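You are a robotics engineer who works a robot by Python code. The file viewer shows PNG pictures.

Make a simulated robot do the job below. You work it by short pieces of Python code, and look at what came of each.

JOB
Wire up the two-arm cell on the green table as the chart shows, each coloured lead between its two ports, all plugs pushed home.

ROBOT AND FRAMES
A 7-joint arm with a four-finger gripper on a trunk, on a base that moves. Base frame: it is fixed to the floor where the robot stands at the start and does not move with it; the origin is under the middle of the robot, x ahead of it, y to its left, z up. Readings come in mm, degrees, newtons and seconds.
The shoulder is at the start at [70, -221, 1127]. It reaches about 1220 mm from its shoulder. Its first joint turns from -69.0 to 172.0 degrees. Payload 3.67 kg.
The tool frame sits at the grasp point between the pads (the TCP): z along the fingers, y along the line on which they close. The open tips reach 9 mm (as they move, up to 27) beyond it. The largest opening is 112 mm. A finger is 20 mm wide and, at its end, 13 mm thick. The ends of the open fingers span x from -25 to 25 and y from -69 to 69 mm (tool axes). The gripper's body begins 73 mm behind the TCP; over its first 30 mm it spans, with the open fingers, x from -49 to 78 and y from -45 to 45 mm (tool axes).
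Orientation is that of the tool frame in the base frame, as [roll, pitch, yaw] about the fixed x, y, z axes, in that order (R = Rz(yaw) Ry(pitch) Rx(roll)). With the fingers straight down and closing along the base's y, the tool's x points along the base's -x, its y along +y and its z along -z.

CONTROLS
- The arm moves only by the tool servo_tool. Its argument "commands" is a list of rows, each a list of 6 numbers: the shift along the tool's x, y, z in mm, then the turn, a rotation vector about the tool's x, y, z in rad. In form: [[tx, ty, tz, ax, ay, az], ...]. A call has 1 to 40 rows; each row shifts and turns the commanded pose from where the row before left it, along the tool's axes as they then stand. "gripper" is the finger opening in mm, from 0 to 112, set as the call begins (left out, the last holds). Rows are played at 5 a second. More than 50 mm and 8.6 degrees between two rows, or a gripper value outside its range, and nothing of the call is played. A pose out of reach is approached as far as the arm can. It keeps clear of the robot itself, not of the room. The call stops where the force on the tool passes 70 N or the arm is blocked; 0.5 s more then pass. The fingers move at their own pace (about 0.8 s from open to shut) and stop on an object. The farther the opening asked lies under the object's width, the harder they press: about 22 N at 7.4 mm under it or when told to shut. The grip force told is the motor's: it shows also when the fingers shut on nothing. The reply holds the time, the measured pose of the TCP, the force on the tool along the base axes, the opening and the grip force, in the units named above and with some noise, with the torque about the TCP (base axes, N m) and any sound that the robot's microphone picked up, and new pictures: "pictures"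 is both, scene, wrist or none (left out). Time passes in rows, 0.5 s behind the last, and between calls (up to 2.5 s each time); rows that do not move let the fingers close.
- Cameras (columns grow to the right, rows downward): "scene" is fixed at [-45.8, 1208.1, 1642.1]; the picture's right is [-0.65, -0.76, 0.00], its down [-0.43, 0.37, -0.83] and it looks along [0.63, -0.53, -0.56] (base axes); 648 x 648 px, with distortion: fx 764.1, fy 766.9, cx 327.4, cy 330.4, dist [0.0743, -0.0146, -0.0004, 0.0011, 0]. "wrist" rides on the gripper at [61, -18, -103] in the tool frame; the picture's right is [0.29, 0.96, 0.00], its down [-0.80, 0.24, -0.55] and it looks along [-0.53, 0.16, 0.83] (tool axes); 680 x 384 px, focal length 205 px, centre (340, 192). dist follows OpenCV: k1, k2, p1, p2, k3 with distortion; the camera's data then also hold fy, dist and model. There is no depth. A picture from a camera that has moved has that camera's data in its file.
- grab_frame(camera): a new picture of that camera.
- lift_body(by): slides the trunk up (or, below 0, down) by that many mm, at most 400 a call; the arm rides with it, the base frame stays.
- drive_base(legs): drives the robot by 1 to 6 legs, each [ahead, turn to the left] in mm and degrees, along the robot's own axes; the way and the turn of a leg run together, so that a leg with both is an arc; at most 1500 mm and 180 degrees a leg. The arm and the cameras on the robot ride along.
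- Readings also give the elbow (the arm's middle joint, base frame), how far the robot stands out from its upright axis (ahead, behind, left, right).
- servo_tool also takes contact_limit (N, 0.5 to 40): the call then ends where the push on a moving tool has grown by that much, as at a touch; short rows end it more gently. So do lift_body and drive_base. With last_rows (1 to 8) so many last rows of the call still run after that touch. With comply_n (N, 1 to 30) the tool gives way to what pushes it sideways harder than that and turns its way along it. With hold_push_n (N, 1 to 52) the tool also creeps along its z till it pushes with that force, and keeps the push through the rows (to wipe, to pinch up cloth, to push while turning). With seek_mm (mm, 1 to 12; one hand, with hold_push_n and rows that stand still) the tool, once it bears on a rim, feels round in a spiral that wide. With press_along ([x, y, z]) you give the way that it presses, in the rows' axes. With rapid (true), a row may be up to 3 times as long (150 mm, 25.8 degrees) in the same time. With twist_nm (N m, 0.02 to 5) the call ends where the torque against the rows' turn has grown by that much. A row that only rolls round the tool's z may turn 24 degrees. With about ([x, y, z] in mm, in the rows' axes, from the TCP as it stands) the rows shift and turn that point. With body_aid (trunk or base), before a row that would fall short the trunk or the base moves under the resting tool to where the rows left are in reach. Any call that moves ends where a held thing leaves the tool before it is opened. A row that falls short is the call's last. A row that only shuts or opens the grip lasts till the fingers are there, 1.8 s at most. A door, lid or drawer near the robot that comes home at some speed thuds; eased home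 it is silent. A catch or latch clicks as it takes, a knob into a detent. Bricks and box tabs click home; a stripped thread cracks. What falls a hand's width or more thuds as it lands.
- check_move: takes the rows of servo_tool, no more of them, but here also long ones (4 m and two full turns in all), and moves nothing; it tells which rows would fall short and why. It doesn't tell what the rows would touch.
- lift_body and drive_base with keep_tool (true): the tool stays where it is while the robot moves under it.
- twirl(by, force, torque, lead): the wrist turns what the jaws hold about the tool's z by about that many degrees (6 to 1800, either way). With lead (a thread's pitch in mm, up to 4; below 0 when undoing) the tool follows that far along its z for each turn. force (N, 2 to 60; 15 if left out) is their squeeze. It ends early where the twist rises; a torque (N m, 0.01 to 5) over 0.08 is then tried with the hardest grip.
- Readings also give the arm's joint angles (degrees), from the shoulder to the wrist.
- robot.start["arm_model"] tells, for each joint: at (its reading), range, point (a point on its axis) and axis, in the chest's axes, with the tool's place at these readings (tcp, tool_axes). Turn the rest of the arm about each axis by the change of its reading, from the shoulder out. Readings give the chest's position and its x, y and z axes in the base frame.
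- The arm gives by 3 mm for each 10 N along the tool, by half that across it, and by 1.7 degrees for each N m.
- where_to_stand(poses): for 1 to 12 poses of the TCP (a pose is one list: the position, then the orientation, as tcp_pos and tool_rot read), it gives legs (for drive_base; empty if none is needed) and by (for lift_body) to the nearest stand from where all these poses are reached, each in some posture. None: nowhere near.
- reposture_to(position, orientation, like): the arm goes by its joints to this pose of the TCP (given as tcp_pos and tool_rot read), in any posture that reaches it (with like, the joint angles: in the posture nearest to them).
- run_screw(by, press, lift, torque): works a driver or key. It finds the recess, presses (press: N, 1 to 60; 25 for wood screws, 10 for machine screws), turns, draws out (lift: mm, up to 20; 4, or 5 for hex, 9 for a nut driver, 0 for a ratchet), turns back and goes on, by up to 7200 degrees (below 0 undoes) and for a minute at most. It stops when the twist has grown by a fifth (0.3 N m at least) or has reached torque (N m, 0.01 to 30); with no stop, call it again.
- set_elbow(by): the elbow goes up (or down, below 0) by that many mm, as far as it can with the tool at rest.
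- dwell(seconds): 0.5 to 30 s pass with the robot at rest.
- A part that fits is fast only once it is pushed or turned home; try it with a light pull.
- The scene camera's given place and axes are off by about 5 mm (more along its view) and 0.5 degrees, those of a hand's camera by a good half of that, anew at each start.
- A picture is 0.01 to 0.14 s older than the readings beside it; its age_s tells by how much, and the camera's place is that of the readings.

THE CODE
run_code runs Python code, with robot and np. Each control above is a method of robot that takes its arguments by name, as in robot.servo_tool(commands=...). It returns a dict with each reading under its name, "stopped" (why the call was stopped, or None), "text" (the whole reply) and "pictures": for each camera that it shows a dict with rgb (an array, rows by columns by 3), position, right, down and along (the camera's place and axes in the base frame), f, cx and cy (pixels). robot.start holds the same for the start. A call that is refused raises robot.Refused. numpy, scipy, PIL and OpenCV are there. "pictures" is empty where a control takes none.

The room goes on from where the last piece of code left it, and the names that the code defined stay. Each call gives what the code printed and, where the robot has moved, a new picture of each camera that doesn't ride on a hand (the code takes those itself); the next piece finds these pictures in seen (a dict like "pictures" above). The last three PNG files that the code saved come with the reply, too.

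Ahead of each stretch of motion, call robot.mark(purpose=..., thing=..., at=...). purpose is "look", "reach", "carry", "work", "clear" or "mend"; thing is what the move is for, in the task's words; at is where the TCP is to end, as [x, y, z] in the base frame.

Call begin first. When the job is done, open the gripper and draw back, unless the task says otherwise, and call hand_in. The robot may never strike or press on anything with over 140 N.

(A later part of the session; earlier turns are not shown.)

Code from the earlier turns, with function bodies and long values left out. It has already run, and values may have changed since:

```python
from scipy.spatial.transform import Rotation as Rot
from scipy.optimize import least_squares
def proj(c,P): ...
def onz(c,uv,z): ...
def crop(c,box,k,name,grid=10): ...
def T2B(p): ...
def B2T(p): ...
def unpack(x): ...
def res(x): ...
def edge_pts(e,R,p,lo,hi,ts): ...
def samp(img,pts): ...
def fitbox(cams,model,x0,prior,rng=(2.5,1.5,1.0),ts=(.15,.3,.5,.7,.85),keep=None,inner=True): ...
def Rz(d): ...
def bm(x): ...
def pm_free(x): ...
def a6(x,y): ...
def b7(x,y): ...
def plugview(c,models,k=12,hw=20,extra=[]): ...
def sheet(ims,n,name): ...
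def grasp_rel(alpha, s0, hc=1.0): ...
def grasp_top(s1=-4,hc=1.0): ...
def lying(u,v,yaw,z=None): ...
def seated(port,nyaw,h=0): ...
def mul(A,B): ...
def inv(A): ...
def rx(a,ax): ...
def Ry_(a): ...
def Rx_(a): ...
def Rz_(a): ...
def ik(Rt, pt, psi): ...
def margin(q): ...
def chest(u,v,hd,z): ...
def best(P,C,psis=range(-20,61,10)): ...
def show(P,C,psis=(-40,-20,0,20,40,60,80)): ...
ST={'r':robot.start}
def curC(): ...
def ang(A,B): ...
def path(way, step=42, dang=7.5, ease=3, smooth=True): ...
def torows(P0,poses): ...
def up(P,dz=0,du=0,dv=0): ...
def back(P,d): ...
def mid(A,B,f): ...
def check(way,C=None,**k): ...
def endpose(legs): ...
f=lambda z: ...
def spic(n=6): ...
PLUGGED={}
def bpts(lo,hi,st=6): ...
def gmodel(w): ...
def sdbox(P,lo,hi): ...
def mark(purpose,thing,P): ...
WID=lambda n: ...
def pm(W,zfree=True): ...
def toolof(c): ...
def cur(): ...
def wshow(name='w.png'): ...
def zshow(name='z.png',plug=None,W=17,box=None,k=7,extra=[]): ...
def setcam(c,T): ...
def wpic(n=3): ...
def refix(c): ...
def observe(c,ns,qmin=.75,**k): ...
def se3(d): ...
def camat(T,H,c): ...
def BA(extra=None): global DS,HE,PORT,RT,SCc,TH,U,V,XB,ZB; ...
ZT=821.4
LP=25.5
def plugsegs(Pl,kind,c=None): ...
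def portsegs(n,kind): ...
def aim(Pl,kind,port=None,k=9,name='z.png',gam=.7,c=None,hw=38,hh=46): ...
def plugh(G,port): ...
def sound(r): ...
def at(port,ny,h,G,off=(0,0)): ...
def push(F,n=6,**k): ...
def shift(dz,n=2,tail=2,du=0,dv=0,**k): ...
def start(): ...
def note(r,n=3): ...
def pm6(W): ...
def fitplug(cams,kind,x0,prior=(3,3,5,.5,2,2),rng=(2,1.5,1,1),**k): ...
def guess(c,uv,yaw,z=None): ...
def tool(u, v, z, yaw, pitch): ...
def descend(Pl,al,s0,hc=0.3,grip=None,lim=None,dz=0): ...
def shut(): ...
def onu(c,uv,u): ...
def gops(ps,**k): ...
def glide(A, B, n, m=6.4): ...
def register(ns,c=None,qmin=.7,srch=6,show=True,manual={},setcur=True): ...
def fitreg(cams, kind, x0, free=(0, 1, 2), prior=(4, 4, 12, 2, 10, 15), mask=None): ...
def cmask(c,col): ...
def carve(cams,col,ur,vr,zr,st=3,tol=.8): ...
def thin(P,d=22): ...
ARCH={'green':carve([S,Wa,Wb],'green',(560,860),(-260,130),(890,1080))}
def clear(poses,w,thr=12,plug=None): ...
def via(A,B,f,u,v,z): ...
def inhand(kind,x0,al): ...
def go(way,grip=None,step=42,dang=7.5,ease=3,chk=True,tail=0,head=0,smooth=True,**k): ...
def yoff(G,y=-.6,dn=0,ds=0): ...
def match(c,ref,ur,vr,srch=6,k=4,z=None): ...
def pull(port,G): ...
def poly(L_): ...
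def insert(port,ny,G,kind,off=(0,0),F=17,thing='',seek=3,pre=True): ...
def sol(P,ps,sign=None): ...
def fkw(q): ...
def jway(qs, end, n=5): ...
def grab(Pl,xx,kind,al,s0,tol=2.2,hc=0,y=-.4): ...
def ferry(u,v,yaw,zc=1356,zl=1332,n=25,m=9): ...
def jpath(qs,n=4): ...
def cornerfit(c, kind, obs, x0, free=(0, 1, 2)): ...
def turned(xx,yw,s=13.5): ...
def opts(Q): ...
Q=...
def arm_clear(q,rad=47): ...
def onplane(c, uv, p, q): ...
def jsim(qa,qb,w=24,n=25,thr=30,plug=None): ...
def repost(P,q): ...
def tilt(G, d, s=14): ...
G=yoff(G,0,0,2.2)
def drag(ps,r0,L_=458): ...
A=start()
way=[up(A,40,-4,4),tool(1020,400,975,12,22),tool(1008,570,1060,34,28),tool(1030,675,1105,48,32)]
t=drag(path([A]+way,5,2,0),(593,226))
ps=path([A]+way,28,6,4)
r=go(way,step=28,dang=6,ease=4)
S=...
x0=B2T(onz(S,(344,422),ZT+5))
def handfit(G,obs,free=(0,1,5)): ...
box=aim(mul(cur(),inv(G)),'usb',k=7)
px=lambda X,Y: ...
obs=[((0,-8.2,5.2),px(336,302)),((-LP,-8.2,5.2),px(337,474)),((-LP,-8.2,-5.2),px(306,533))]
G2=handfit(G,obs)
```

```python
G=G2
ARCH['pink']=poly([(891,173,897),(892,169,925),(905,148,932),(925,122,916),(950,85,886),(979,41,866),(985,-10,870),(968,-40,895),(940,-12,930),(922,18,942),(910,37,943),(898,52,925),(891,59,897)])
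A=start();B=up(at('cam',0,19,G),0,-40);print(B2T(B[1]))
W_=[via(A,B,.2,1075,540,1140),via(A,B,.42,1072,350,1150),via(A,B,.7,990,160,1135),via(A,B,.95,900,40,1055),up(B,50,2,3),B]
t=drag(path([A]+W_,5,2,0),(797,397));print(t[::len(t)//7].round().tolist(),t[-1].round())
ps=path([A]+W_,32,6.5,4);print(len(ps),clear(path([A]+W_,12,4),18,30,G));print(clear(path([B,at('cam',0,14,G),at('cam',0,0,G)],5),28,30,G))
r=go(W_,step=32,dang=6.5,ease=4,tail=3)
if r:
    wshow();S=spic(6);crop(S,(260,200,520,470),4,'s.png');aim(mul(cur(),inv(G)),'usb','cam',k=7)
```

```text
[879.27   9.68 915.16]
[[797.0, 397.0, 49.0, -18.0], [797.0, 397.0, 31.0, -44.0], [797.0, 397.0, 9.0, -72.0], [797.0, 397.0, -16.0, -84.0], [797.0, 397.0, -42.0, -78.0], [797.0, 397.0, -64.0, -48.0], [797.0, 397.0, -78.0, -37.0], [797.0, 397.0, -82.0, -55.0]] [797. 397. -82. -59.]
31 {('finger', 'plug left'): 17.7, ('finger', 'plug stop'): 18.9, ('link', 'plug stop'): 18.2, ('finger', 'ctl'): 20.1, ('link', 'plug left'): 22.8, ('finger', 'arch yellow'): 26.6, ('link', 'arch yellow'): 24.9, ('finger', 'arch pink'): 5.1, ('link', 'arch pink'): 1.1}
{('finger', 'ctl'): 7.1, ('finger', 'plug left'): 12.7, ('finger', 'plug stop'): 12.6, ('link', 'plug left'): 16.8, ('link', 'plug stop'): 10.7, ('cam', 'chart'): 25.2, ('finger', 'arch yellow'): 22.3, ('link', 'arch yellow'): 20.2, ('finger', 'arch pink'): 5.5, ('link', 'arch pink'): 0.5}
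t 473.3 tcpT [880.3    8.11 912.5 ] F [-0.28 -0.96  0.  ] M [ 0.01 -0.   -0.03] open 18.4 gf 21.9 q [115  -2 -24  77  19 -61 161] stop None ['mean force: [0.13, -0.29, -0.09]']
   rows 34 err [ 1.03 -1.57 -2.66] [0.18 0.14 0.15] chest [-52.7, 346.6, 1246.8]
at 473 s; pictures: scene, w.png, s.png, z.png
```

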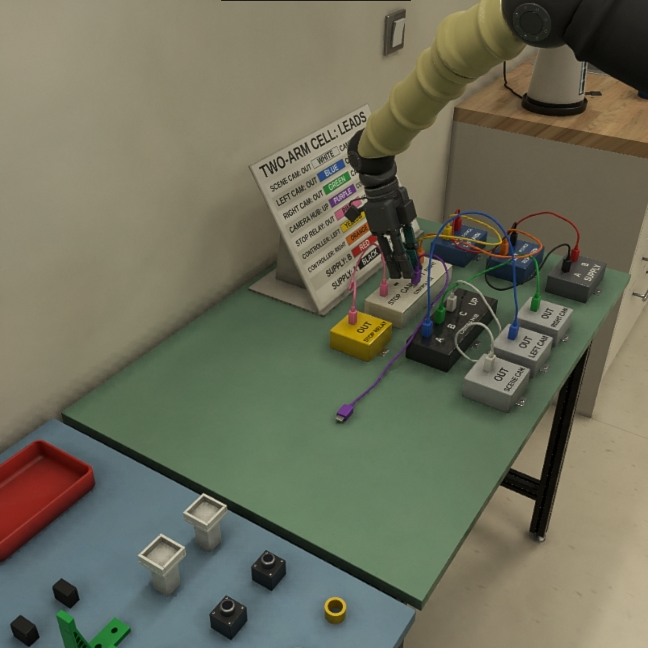

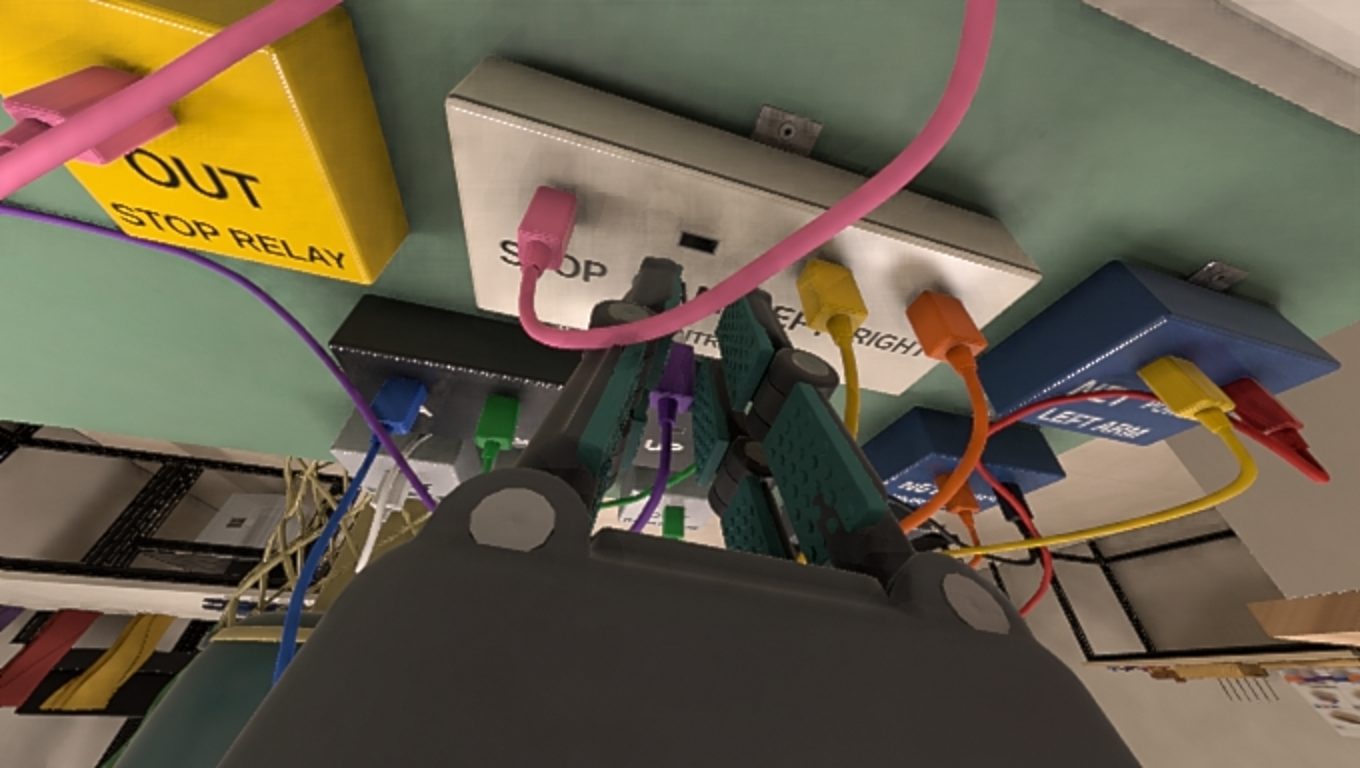

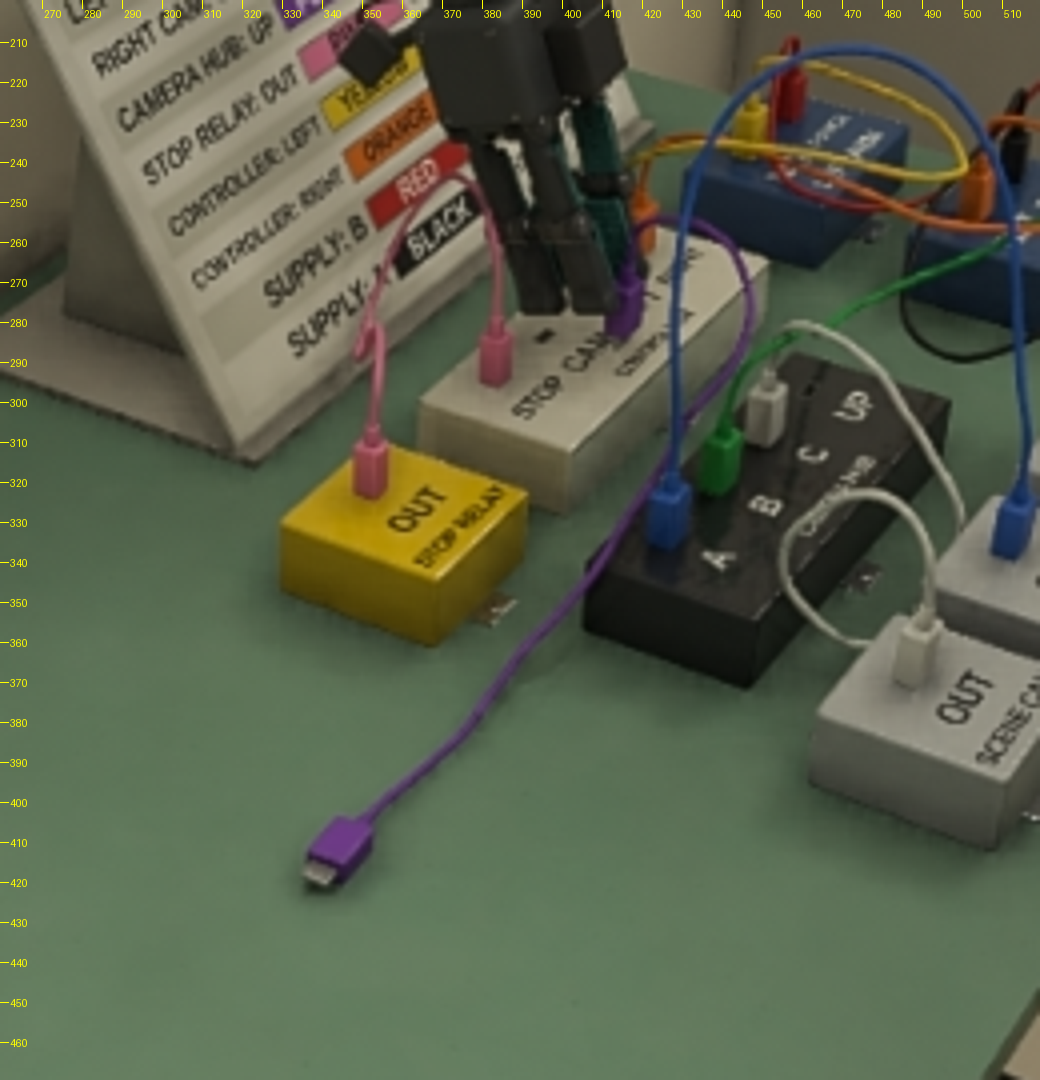

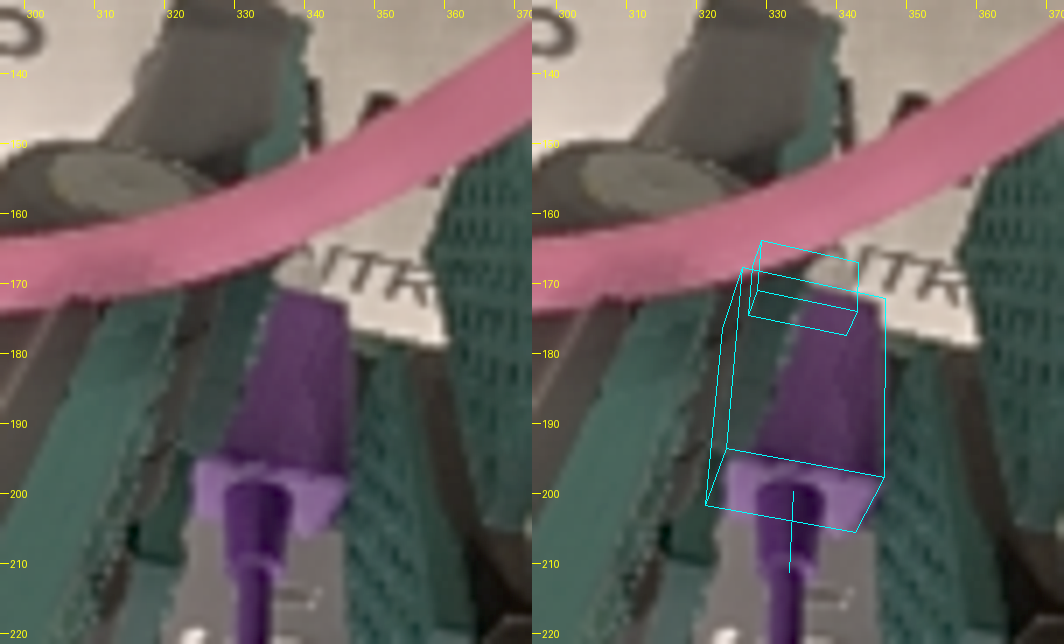

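```python
c=register(['cam'],srch=4)
r=go([up(at('cam',0,17,G),0,-14),at('cam',0,13,G)],step=12,tail=2,ease=2)
aim(mul(cur(),inv(G)),'usb','cam',k=7);wshow();plugh(G,'cam')
S=spic(6);aim(mul(cur(),inv(G)),'usb','cam',c=S,name='z1.png',k=14,hw=18,hh=22)
```

```text
cam [ 1.35 -0.26] 0.95 
   correction [-1.3   0.27  0.07 -0.    0.    0.  ] res [-0.  0.]
t 474.8 tcpT [920.83   9.   910.8 ] F [-0.11 -0.38 -0.3 ] M [ 0.01 -0.02  0.04] open 18.4 gf 21.6 q [112  -1 -25  68  19 -66 162] stop None ['mean force: [-0.16, -0.33, 0.07]']
   rows 7 err [ 1.56 -0.68  1.64] [-0.08  0.17 -0.32] chest [-52.7, 346.6, 1246.8]
   plug face rel. port [ 1.66 -0.83 14.57]
at 475 s; pictures: scene, z.png, w.png, z1.png
```

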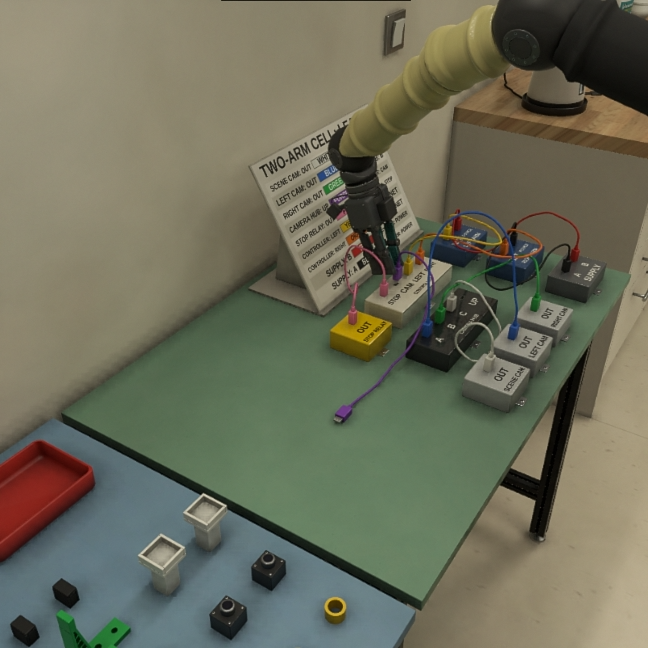

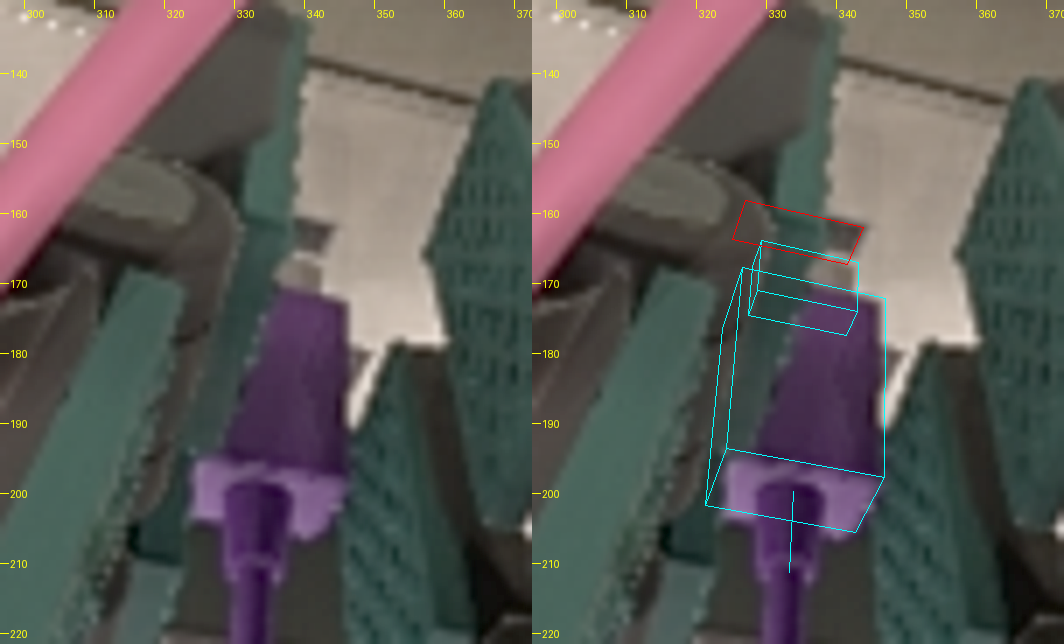

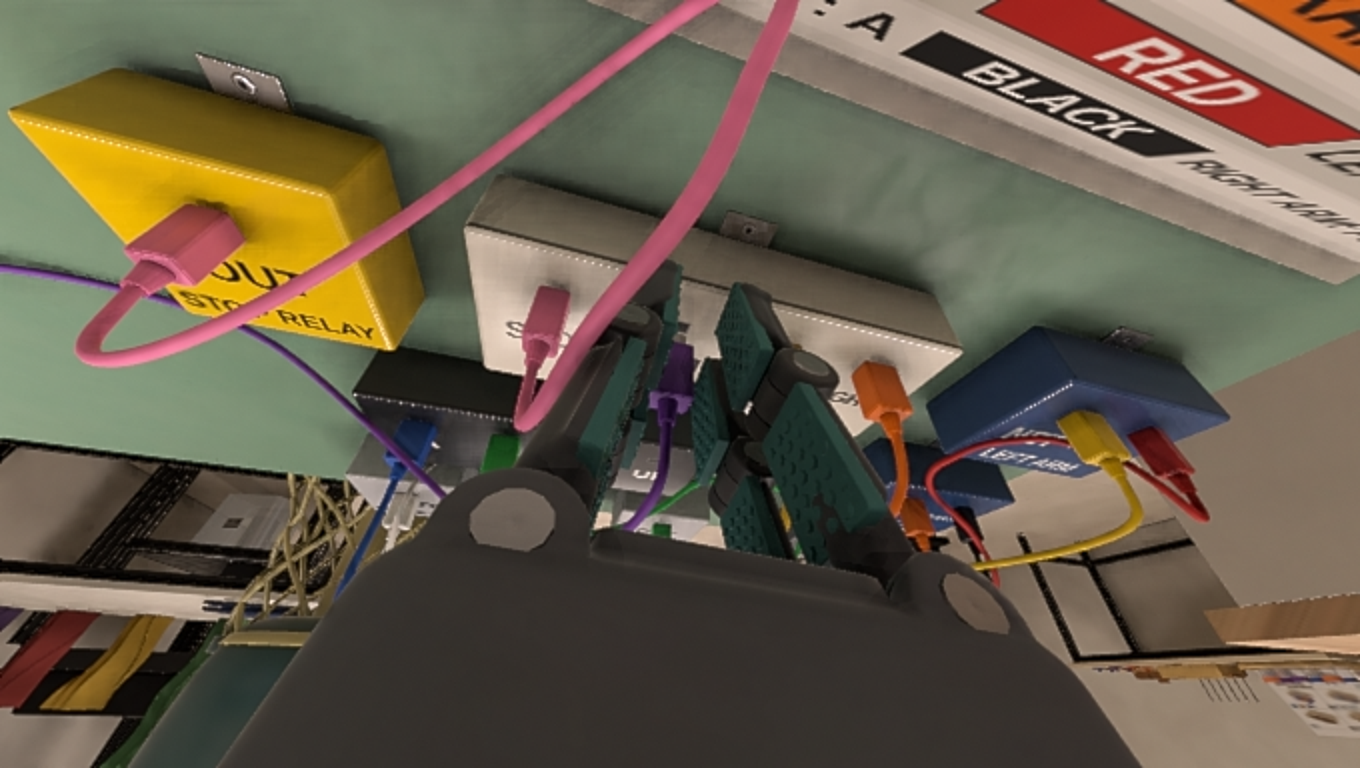

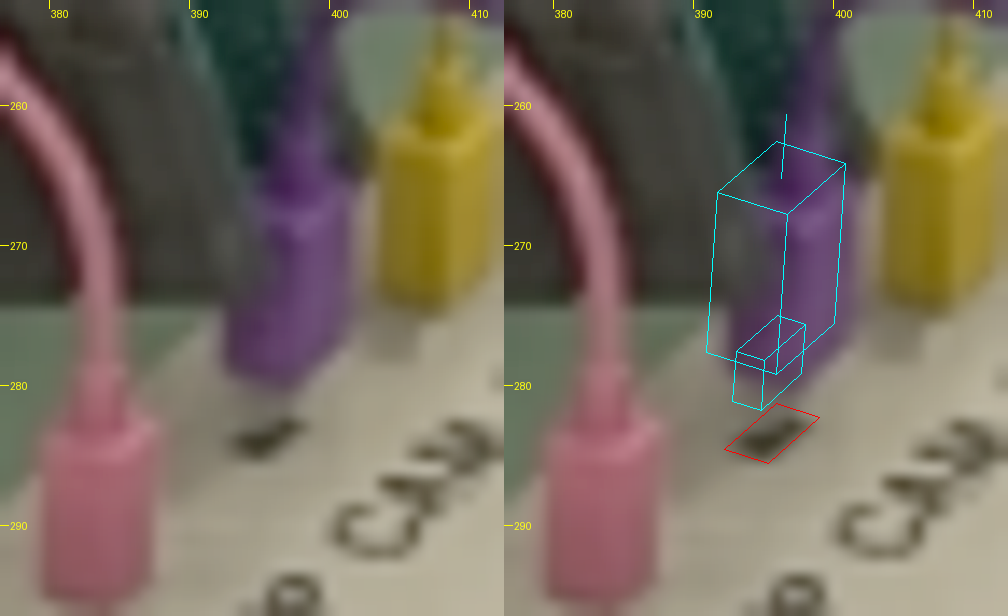

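```python
ok=insert('cam',0,G,'usb',thing='purple lead plug into CONTROLLER CAM',pre=False)
aim(mul(cur(),inv(G)),'usb','cam',k=7)
S=spic(8);aim(mul(cur(),inv(G)),'usb','cam',c=S,name='z1.png',k=14,hw=18,hh=22)
x0=B2T(onz(S,(340,417),ZT+5));Pl,xx=fitreg([S],'usb',[x0[0],x0[1],92,ZT]);aim(Pl,'usb',c=S,name='z2.png',k=12,hw=22,hh=20)
```

```text
t 479.1 tcpT [923.69   9.82 894.8 ] F [-0.65  1.34  1.7 ] M [ 0.12  0.1  -0.05] open 18.4 gf 21.5 q [108   0 -25  62  18 -73 163] stop stopped in row 3: it sank and bears again, or is held from two sides; the commanded pose is now the measured one ['mean force: [1.27, 0.46, 8.14]', 'the tool went since the first touch: [2.4, 0.7, -8.9]', 'heard: snap', 'stopped in row 3: it sank and bears again, or is held from two sides; the commanded pose is now the measured one']
   plug face rel. port [1.42 0.33 1.17]
t 480.0 tcpT [923.75   9.7  895.  ] F [-1.53  2.23 -6.7 ] M [ 0.11 -0.17 -0.04] open 18.4 gf 21.6 q [108   0 -25  63  18 -72 163] stop None ['mean force: [-1.42, 1.36, -6.46]']
   plug face rel. port [1.49 0.18 1.37]
HOME
   fit [791.98 373.79  91.99 821.4    0.     0.  ] 0.45
at 480 s; pictures: scene, z.png, z1.png, z2.png
```

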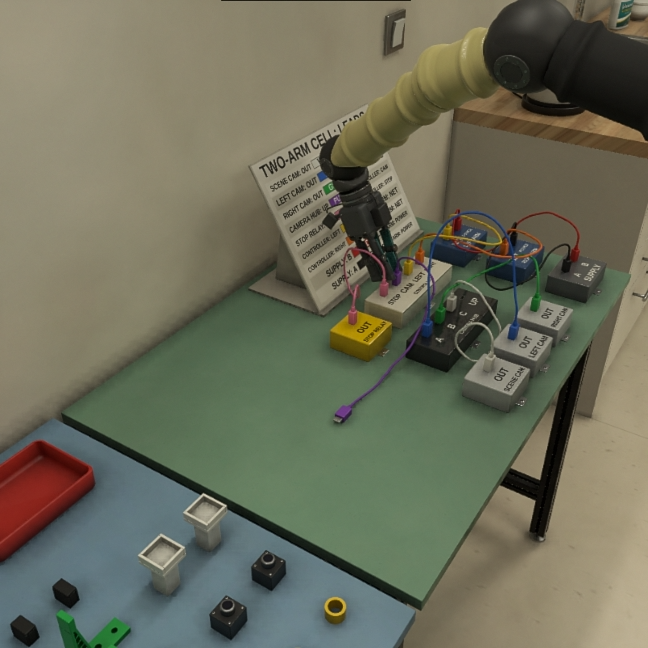

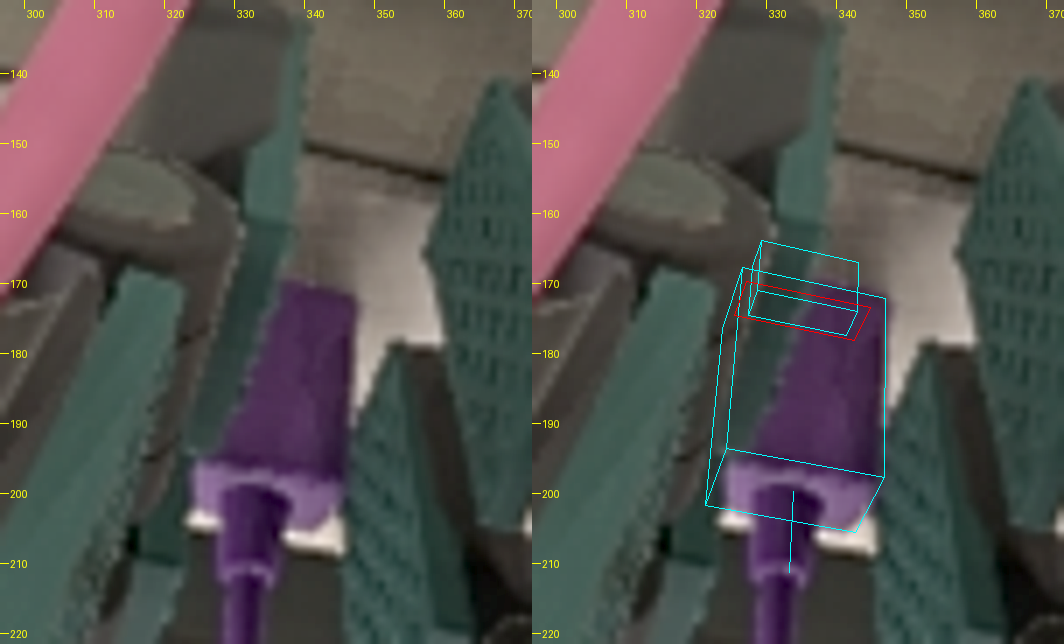

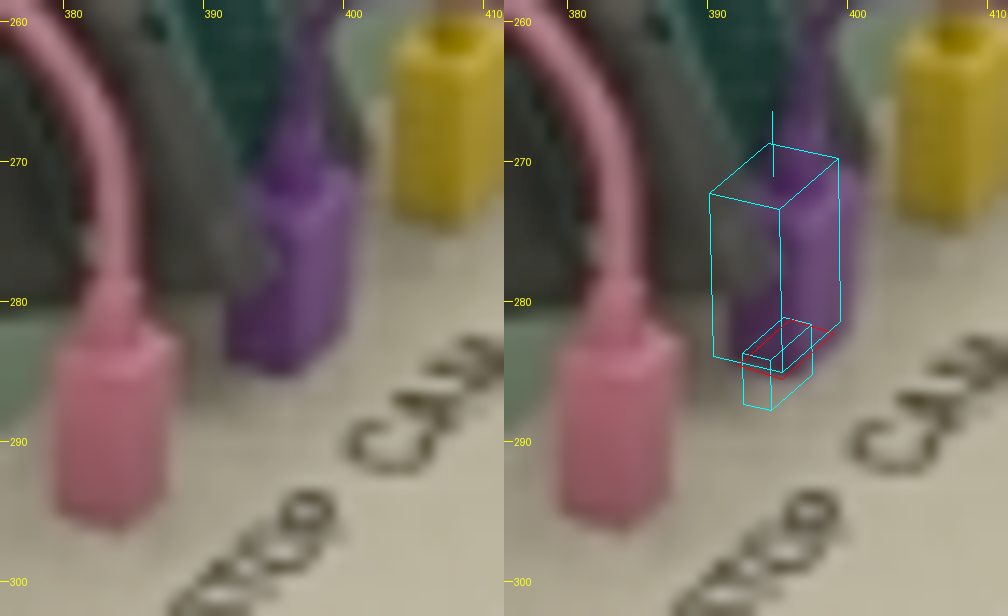

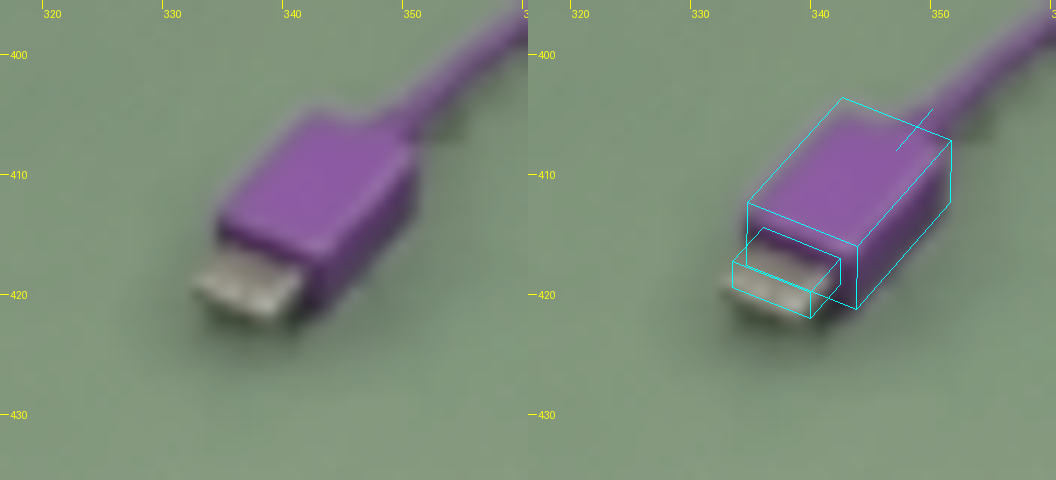

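```python
PLUGGED['cam']='purple';xx=np.array([792,376.5,92,ZT])
ARCH['purple']=poly([(891,9,897),(885,9,920),(860,12,935),(815,35,935),(790,90,905),(785,170,865),(785,250,830),(792,340,826)])
ARCH['pink']=poly([(891,173,897),(892,169,925),(905,155,935),(930,122,916),(965,70,880),(990,20,865),(990,-5,885),(965,15,920),(925,45,942),(898,56,930),(891,59,897)])
for yw in (94,98,102):
  for al in (68,64,61):
    P=mul(turned(xx,yw,15.5),grasp_rel(al,-15.5,0));print(yw,al,clear([P],28,thr=22))
P=mul(turned(xx,99,15.5),grasp_rel(64,-15.5,0))
for ps in (-45,-30,-15,0,15,30,50): q=sol(P,ps,-1);print(ps,q.round(),arm_clear(q))
for al in (68,64): print(al,clear([at('UP',0,0,grasp_rel(al,-16,0)),at('UP',0,0,grasp_rel(al-4,-16,0))],18,thr=30))
Q=at('UP',0,10,grasp_rel(64,-16,0))
for ps in (-45,-30,-15): q=sol(Q,ps,-1);print(ps,q.round(),arm_clear(q))
```

```text
94 68 {('finger', 'table'): 0.0, ('link', 'table'): 12.4, ('body', 'table'): 18.8, ('body', 'relay'): 1.2, ('wrist', 'plug B'): 21.0, ('wrist', 'plug A'): 1.4, ('wrist', 'arch blue'): 4.2, ('finger', 'arch purple'): 12.5, ('link', 'arch purple'): 12.9, ('body', 'arch purple'): 8.5, ('wrist', 'arch purple'): 3.6}
94 64 {('finger', 'table'): 0.0, ('link', 'table'): 14.8, ('body', 'relay'): 5.7, ('wrist', 'plug A'): 12.4, ('wrist', 'arch blue'): 2.3, ('finger', 'arch purple'): 13.0, ('link', 'arch purple'): 14.4, ('body', 'arch purple'): 17.2, ('wrist', 'arch purple'): 18.4}
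94 61 {('finger', 'table'): 0.0, ('link', 'table'): 16.4, ('body', 'relay'): 13.3, ('wrist', 'arch blue'): 2.4, ('finger', 'arch purple'): 13.5, ('link', 'arch purple'): 15.5}
98 68 {('finger', 'table'): 0.0, ('link', 'table'): 12.4, ('body', 'table'): 18.8, ('body', 'relay'): -2.4, ('wrist', 'relay'): 20.4, ('wrist', 'plug A'): 13.4, ('wrist', 'arch blue'): 8.2, ('wrist', 'arch pink'): 21.9, ('finger', 'arch purple'): 10.8, ('link', 'arch purple'): 11.0, ('body', 'arch purple'): 7.6, ('wrist', 'arch purple'): 9.8}
98 64 {('finger', 'table'): 0.0, ('link', 'table'): 14.8, ('body', 'relay'): 6.0, ('wrist', 'arch blue'): 7.5, ('finger', 'arch purple'): 11.6, ('link', 'arch purple'): 13.0, ('body', 'arch purple'): 16.6}
98 61 {('finger', 'table'): 0.0, ('link', 'table'): 16.4, ('body', 'relay'): 13.9, ('wrist', 'arch blue'): 7.8, ('finger', 'arch purple'): 12.1, ('link', 'arch purple'): 14.2}
102 68 {('finger', 'table'): 0.0, ('link', 'table'): 12.4, ('body', 'table'): 18.8, ('body', 'relay'): -2.4, ('wrist', 'relay'): 18.5, ('wrist', 'plug relay'): 9.6, ('wrist', 'arch pink'): 7.6, ('finger', 'arch purple'): 9.2, ('link', 'arch purple'): 9.5, ('body', 'arch purple'): 9.2, ('wrist', 'arch purple'): 20.2}
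102 64 {('finger', 'table'): 0.0, ('link', 'table'): 14.8, ('body', 'relay'): 6.3, ('wrist', 'plug relay'): 18.9, ('wrist', 'arch blue'): 21.5, ('wrist', 'arch pink'): 10.1, ('finger', 'arch purple'): 10.3, ('link', 'arch purple'): 11.8, ('body', 'arch purple'): 16.1}
102 61 {('finger', 'table'): 0.0, ('link', 'table'): 16.4, ('body', 'relay'): 14.2, ('wrist', 'arch blue'): 21.7, ('wrist', 'arch pink'): 16.0, ('finger', 'arch purple'): 10.9, ('link', 'arch purple'): 13.1, ('body', 'arch purple'): 21.7}
Traceback (most recent call last):
  File "code179", line 9, in <module>
    for ps in (-45,-30,-15,0,15,30,50): q=sol(P,ps,-1);print(ps,q.round(),arm_clear(q))
                                                                ^^^^^^^
AttributeError: 'NoneType' object has no attribute 'round'
at 480 s; pictures: none, as the robot has not moved
```

```python
P=mul(turned(xx,99,16.5),grasp_rel(62,-16.5,0));print(clear([P],28,thr=22))
for ps in (-35,-25,-15,0,15,30,50):
    q=sol(P,ps,-1)
    if q is not None: print(ps,q.round(),arm_clear(q))
for al in (64,62): print(al,clear([at('UP',0,0,grasp_rel(al,-17,0)),at('UP',0,0,grasp_rel(al-4,-17,0))],18,thr=30))
Q=at('UP',0,10,grasp_rel(62,-17,0))
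for ps in (-45,-30,-15,0):
    q=sol(Q,ps,-1)
    if q is not None: print(ps,q.round(),arm_clear(q))
# where does the blue arch really stand? intersect scene and wrist rays
A_=carve([S,ST['W']],'blue',(600,800),(0,220),(900,1120),st=3,tol=.8);t=thin(A_,18);print(t[np.argsort(t[:,2])].round().astype(int).tolist())
```

```text
{('finger', 'table'): 0.0, ('link', 'table'): 15.9, ('body', 'relay'): 11.0, ('wrist', 'arch blue'): 10.6, ('finger', 'arch purple'): 11.6, ('link', 'arch purple'): 13.7, ('body', 'arch purple'): 19.7}
-35 [105. -20. -28.  93.  98. -92.  18.] (array([ 608.,  341., 1347.]), array([825., 155., 960.]), {'blue': 7, 'pink': 30})
-25 [108. -14. -20.  93.  91. -84.  18.] (array([ 621.,  291., 1374.]), array([825., 155., 960.]), {'blue': 2, 'pink': 30})
-15 [110.  -7. -12.  93.  85. -77.  18.] (array([ 631.,  236., 1393.]), array([825., 155., 960.]), {'blue': -5, 'pink': 30})
0 [112.   3.  -1.  93.  74. -66.  20.] (array([ 638.,  149., 1404.]), array([825., 155., 960.]), {'blue': -16, 'pink': 30})
15 [111.  14.  10.  93.  62. -55.  25.] (array([ 636.,   62., 1393.]), array([825., 155., 960.]), {'blue': -25, 'pink': 30})
30 [108.  24.  21.  93.  46. -46.  34.] (array([ 626.,  -20., 1362.]), array([825., 155., 960.]), {'blue': -22, 'pink': 30})
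50 [100.  36.  40.  93.  19. -38.  53.] (array([ 600., -110., 1293.]), array([825., 155., 960.]), {'blue': -14, 'pink': 30})
64 {('finger', 'hub'): 0.7, ('finger', 'ctl'): 24.5, ('finger', 'plug C'): 19.0, ('link', 'plug C'): 14.9, ('link', 'ctl'): 26.5, ('finger', 'arch green'): 13.1, ('link', 'arch green'): 14.1, ('link', 'arch yellow'): 1.9, ('body', 'arch yellow'): 2.1, ('finger', 'arch white'): 27.8, ('link', 'arch white'): 23.6, ('cam', 'arch pink'): 23.5, ('link', 'arch purple'): 4.0, ('body', 'arch purple'): 2.2, ('cam', 'arch purple'): 20.2}
62 {('finger', 'hub'): -0.2, ('finger', 'ctl'): 23.6, ('finger', 'plug C'): 19.0, ('link', 'ctl'): 24.6, ('link', 'plug C'): 14.9, ('finger', 'table'): 29.3, ('cam', 'plug cam'): 27.4, ('finger', 'arch green'): 14.0, ('link', 'arch green'): 15.0, ('link', 'arch yellow'): 1.5, ('body', 'arch yellow'): 1.1, ('finger', 'arch white'): 27.9, ('link', 'arch white'): 24.2, ('cam', 'arch pink'): 20.8, ('link', 'arch purple'): 2.5, ('body', 'arch purple'): 1.9, ('cam', 'arch purple'): 17.3}
-45 [108. -12. -43.  86.  40. -71. 140.] (array([ 627.,  261., 1383.]), array([ 895.,  -17., 1095.]), {})
-30 [114.  -4. -31.  86.  26. -65. 150.] (array([ 624.,  196., 1431.]), array([ 895.,  -17., 1095.]), {})
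-15 [118.   5. -19.  86.  10. -62. 161.] (array([ 616.,  121., 1462.]), array([ 895.,  -17., 1095.]), {})
0 [121.  14.  -8.  86.  -6. -62. 173.] (array([ 602.,   41., 1472.]), array([ 895.,  -17., 1095.]), {})
[[759, 135, 903], [764, 132, 930]]
at 480 s; pictures: none, as the robot has not moved
```

```python
Pp=mul(turned(xx,100,17),grasp_rel(62.5,-17,0));pre=back(up(Pp,42),6);A=cur();print(clear([Pp],28,thr=22))
P1=up(A,95,0,3);qa=sol(P1,-25,-1);qe=sol(up(pre,45),-25,-1);print(qa.round(),qe.round())
J=jpath([qa,qe],6);print(np.array([B2T(w[1]) for w in J]).round(0).tolist())
pos=[(918,65,1015),(905,130,1022),(880,200,1012),(850,262,992),(820,312,968)]
W_=[up(A,32,2),P1]+[(w[0],T2B(p_)) for w,p_ in zip(J,pos)]+[J[-1],pre]
ps=path([A]+W_,42,7.8);print(len(ps),clear(path([A]+W_,15,4)[4:],27,thr=35));print(robot.check_move(commands=torows(A,ps))['text'])
print([[arm_clear(q)[2] for p_ in (-25,0) if (q:=sol(P_,p_,-1)) is not None] for P_ in ps[::3]+ps[-1:]])
```

```text
{('finger', 'table'): 0.0, ('link', 'table'): 15.6, ('body', 'relay'): 9.6, ('wrist', 'arch blue'): 14.4, ('wrist', 'arch pink'): 19.0, ('finger', 'arch purple'): 11.1, ('link', 'arch purple'): 13.0, ('body', 'arch purple'): 18.2}
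[115.  -1. -27.  65.  18. -77. 162.] [117. -14. -20.  97.  88. -87.  21.]
[[894.0, 81.0, 967.0], [867.0, 147.0, 952.0], [843.0, 207.0, 944.0], [824.0, 261.0, 942.0], [808.0, 306.0, 943.0], [796.0, 342.0, 946.0]]
23 {('finger', 'plug cam'): 33.5, ('finger', 'arch yellow'): 33.1, ('wrist', 'arch blue'): 12.2, ('finger', 'arch pink'): 0.7, ('link', 'arch pink'): 18.1, ('finger', 'arch purple'): 23.8}
every row is in reach
[[{}, {}], [{}, {}], [{}, {}], [{}, {}], [{}, {}], [{}, {}], [{}, {}], [{'blue': 7}, {'blue': 3}], [{'blue': 4}, {'blue': -2}]]
at 480 s; pictures: scene
```

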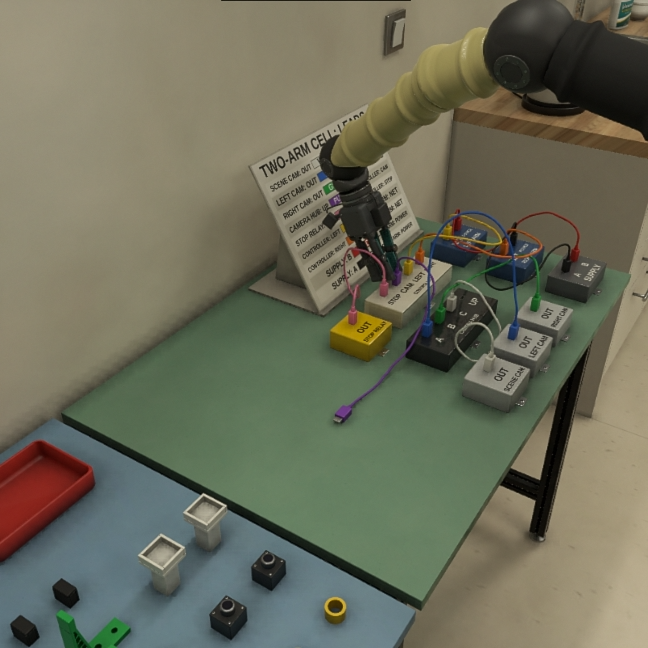

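```python
mark('reach','second plug of the purple lead',Pp)
r=go(W_,grip=27,head=2,tail=2,step=42,dang=7.8)
if r:
    print(arm_clear(np.array(r['joint angles'])))
    Pl,xx=fitreg([ST['W']],'usb',xx);aim(Pl,'usb',k=7);wshow()
```

```text
t 486.6 tcpT [796.23 341.59 903.4 ] F [-0.35  0.21  0.  ] M [ 0.04 -0.03  0.  ] open 27.3 gf 0.0 q [108  34  33  95  26 -42  50] stop None ['mean force: [0.41, -0.28, -0.47]']
   rows 27 err [ 0.61 -0.73  2.73] [-0.19  0.    0.26] chest [-52.4, 345.0, 1245.3]
(array([ 595.,  -96., 1351.]), array([ 829.,  147., 1007.]), {'blue': -6})
   fit [793.19 375.77  91.1  821.4    0.     0.  ] 0.39
at 487 s; pictures: scene, z.png, w.png
```

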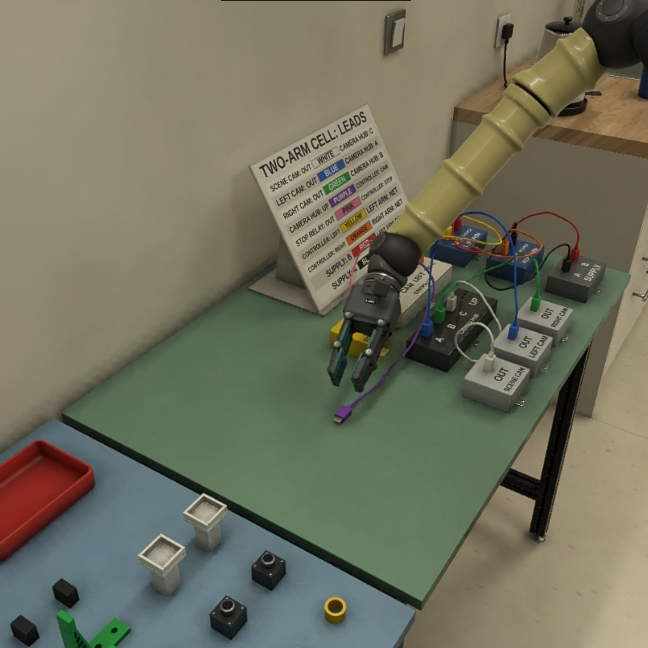

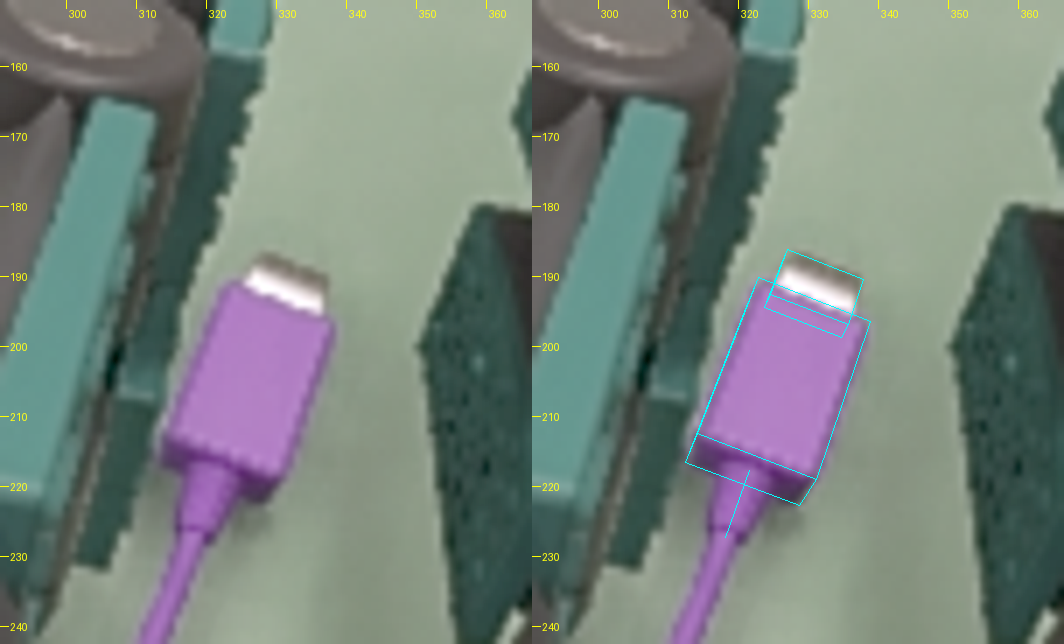

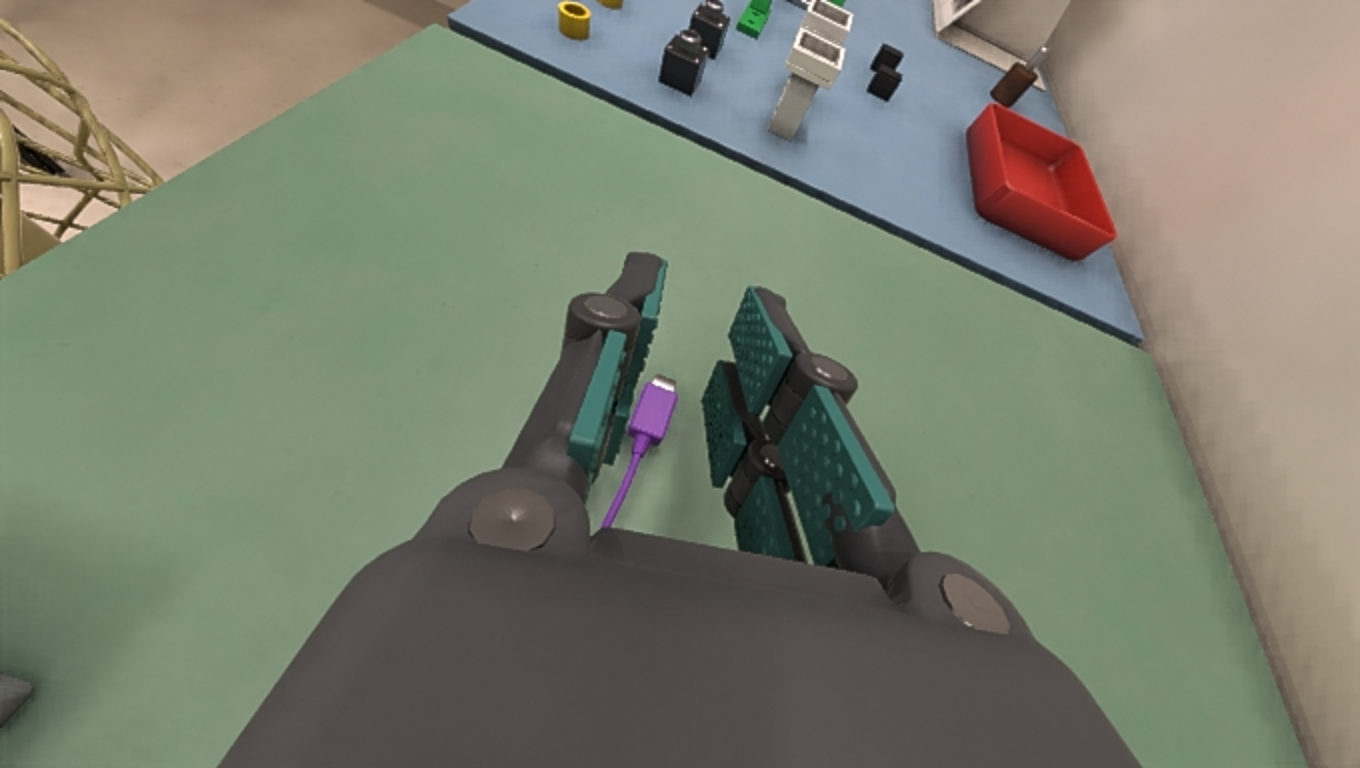

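```python
ST['cmd']=up(cur(),-.4)
Pt=turned(xx,99,16.2);print(clear([mul(Pt,grasp_rel(62.5,-16.2,0))],27,16))
G=grab(Pt,xx,'usb',62.5,-16.2,y=0.2,tol=1.8)
```

```text
{('finger', 'table'): 0.0, ('link', 'table'): 15.6, ('body', 'relay'): 9.5, ('wrist', 'arch blue'): 11.7, ('finger', 'arch purple'): 10.2, ('link', 'arch purple'): 12.8}
t 488.3 tcpT [794.12 349.21 855.5 ] F [ 0.52 -0.36 -0.1 ] M [-0.04  0.01  0.02] open 27.3 gf 0.2 q [102  33  34  92  27 -41  47] stop None ['mean force: [0.06, 0.56, 0.13]']
   rows 8 err [-1.28  1.63 -0.4 ] [ 0.44 -0.1  -0.02] chest [-52.3, 344.7, 1245.3]
   fit [792.33 377.1   91.46 821.4    0.     0.  ] 0.47
   corner in plug frame [-15.98   0.7   -5.92] yaw off 7.9
t 489.5 tcpT [793.82 349.61 855.2 ] F [-0.11  0.34  0.2 ] M [0.02 0.02 0.03] open 18.2 gf 21.7 q [102  33  34  92  27 -41  46] stop None ['mean force: [0.09, -0.16, 0.4]']
at 490 s; pictures: scene, z0.png, z.png
```

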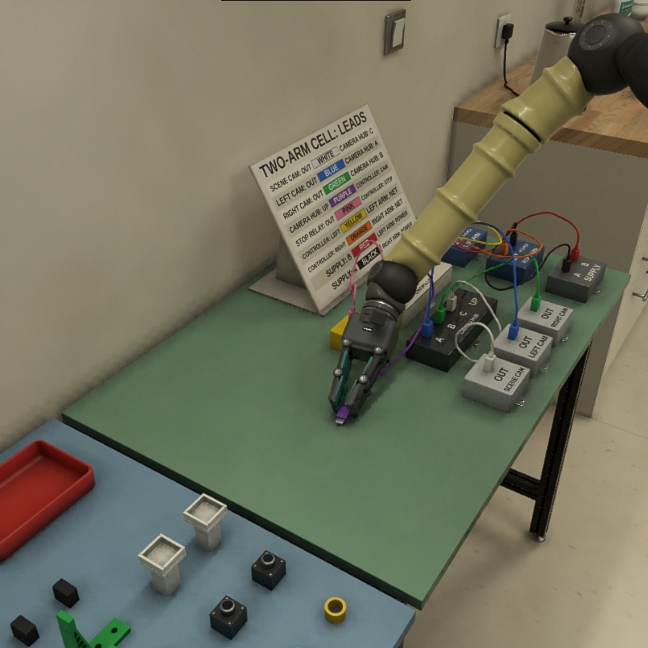

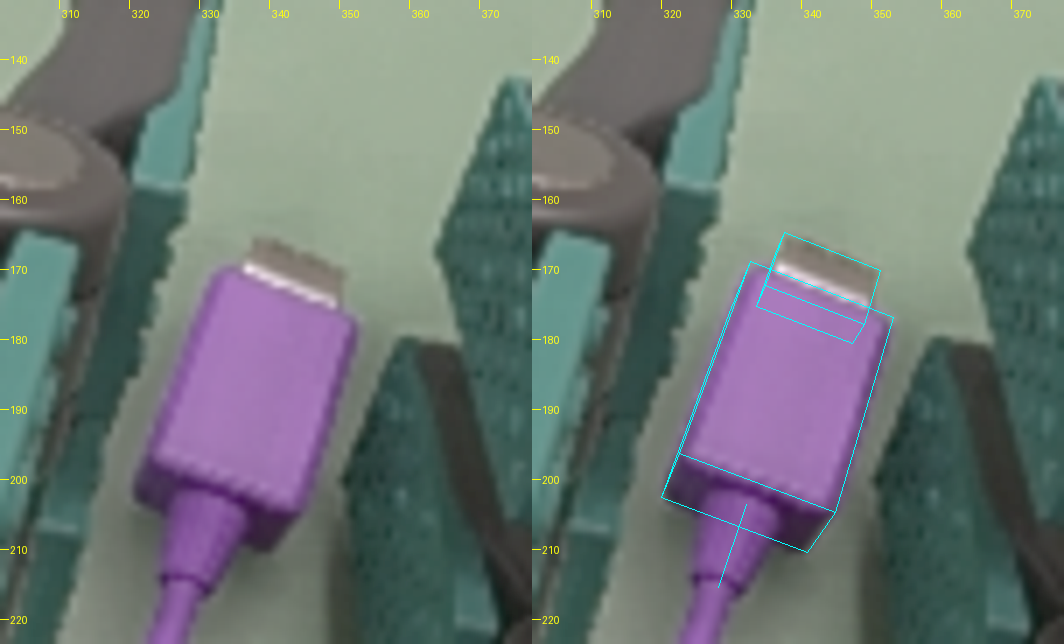

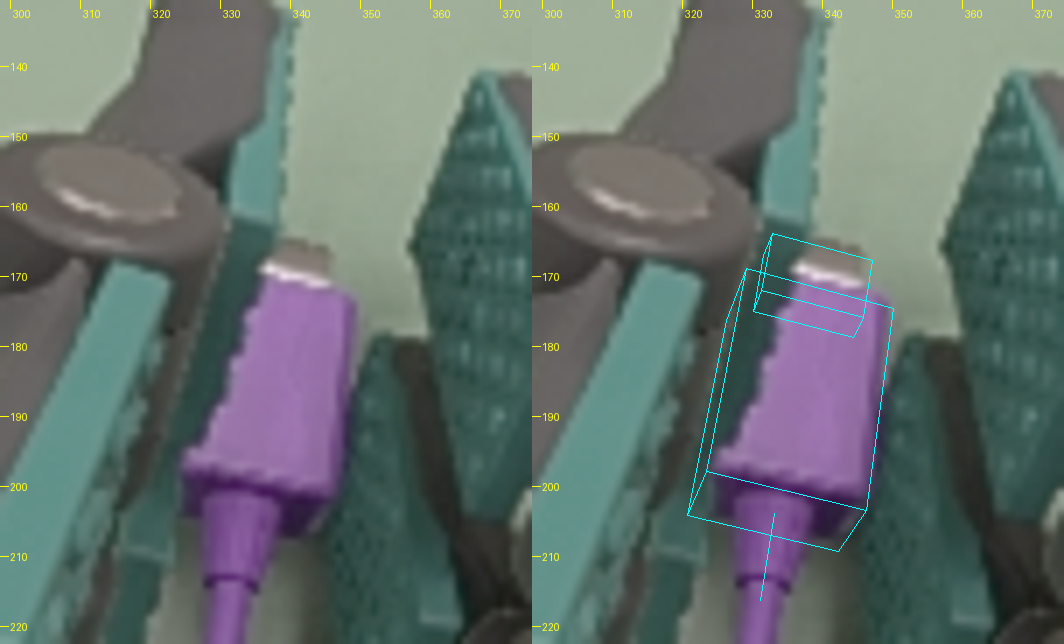

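```python
G=yoff(G,0,0,1.4);Gt=tilt(G,-2,8)
A=start();B=up(at('UP',0,19,Gt),0,14);print(B2T(B[1]))
W_=[up(A,35,2,2),via(A,B,.14,808,320,975),via(A,B,.55,838,195,1060),via(A,B,.93,832,30,1050),up(B,62,8,0),B]
ps=path([A]+W_,34,7);print(len(ps),clear(path([A]+W_,15,4)[2:],18,thr=25,plug=G));t=robot.check_move(commands=torows(A,ps))['text'];print(t)
if t.startswith('every'):
    mark('carry','purple lead plug to CAMERA HUB UP',at('UP',0,1,G))
    r=go(W_,tail=3,step=34,dang=7)
    if r:
        wshow();S=spic(6);crop(S,(330,180,560,380),5,'s.png');aim(mul(cur(),inv(G)),'usb','UP',k=7,gam=.55)
```

```text
[802.94 -16.36 909.69]
25 {('finger', 'plug C'): 18.8, ('finger', 'ctl'): 23.5, ('finger', 'arch green'): 14.5, ('plug', 'arch green'): 22.2, ('finger', 'arch yellow'): 12.2, ('link', 'arch yellow'): 2.9, ('wrist', 'arch blue'): 8.6, ('finger', 'arch purple'): 18.5, ('link', 'arch purple'): 6.2}
every row is in reach
t 495.4 tcpT [803.28 -16.57 910.2 ] F [0.87 0.47 0.4 ] M [0.02 0.02 0.  ] open 18.2 gf 21.4 q [116  -3 -30  85  25 -64 150] stop None ['mean force: [0.55, -0.03, -0.24]']
   rows 28 err [ 0.34 -0.21  0.51] [ 0.04 -0.1  -0.13] chest [-52.9, 345.5, 1246.0]
at 495 s; pictures: scene, w.png, s.png, z.png
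```

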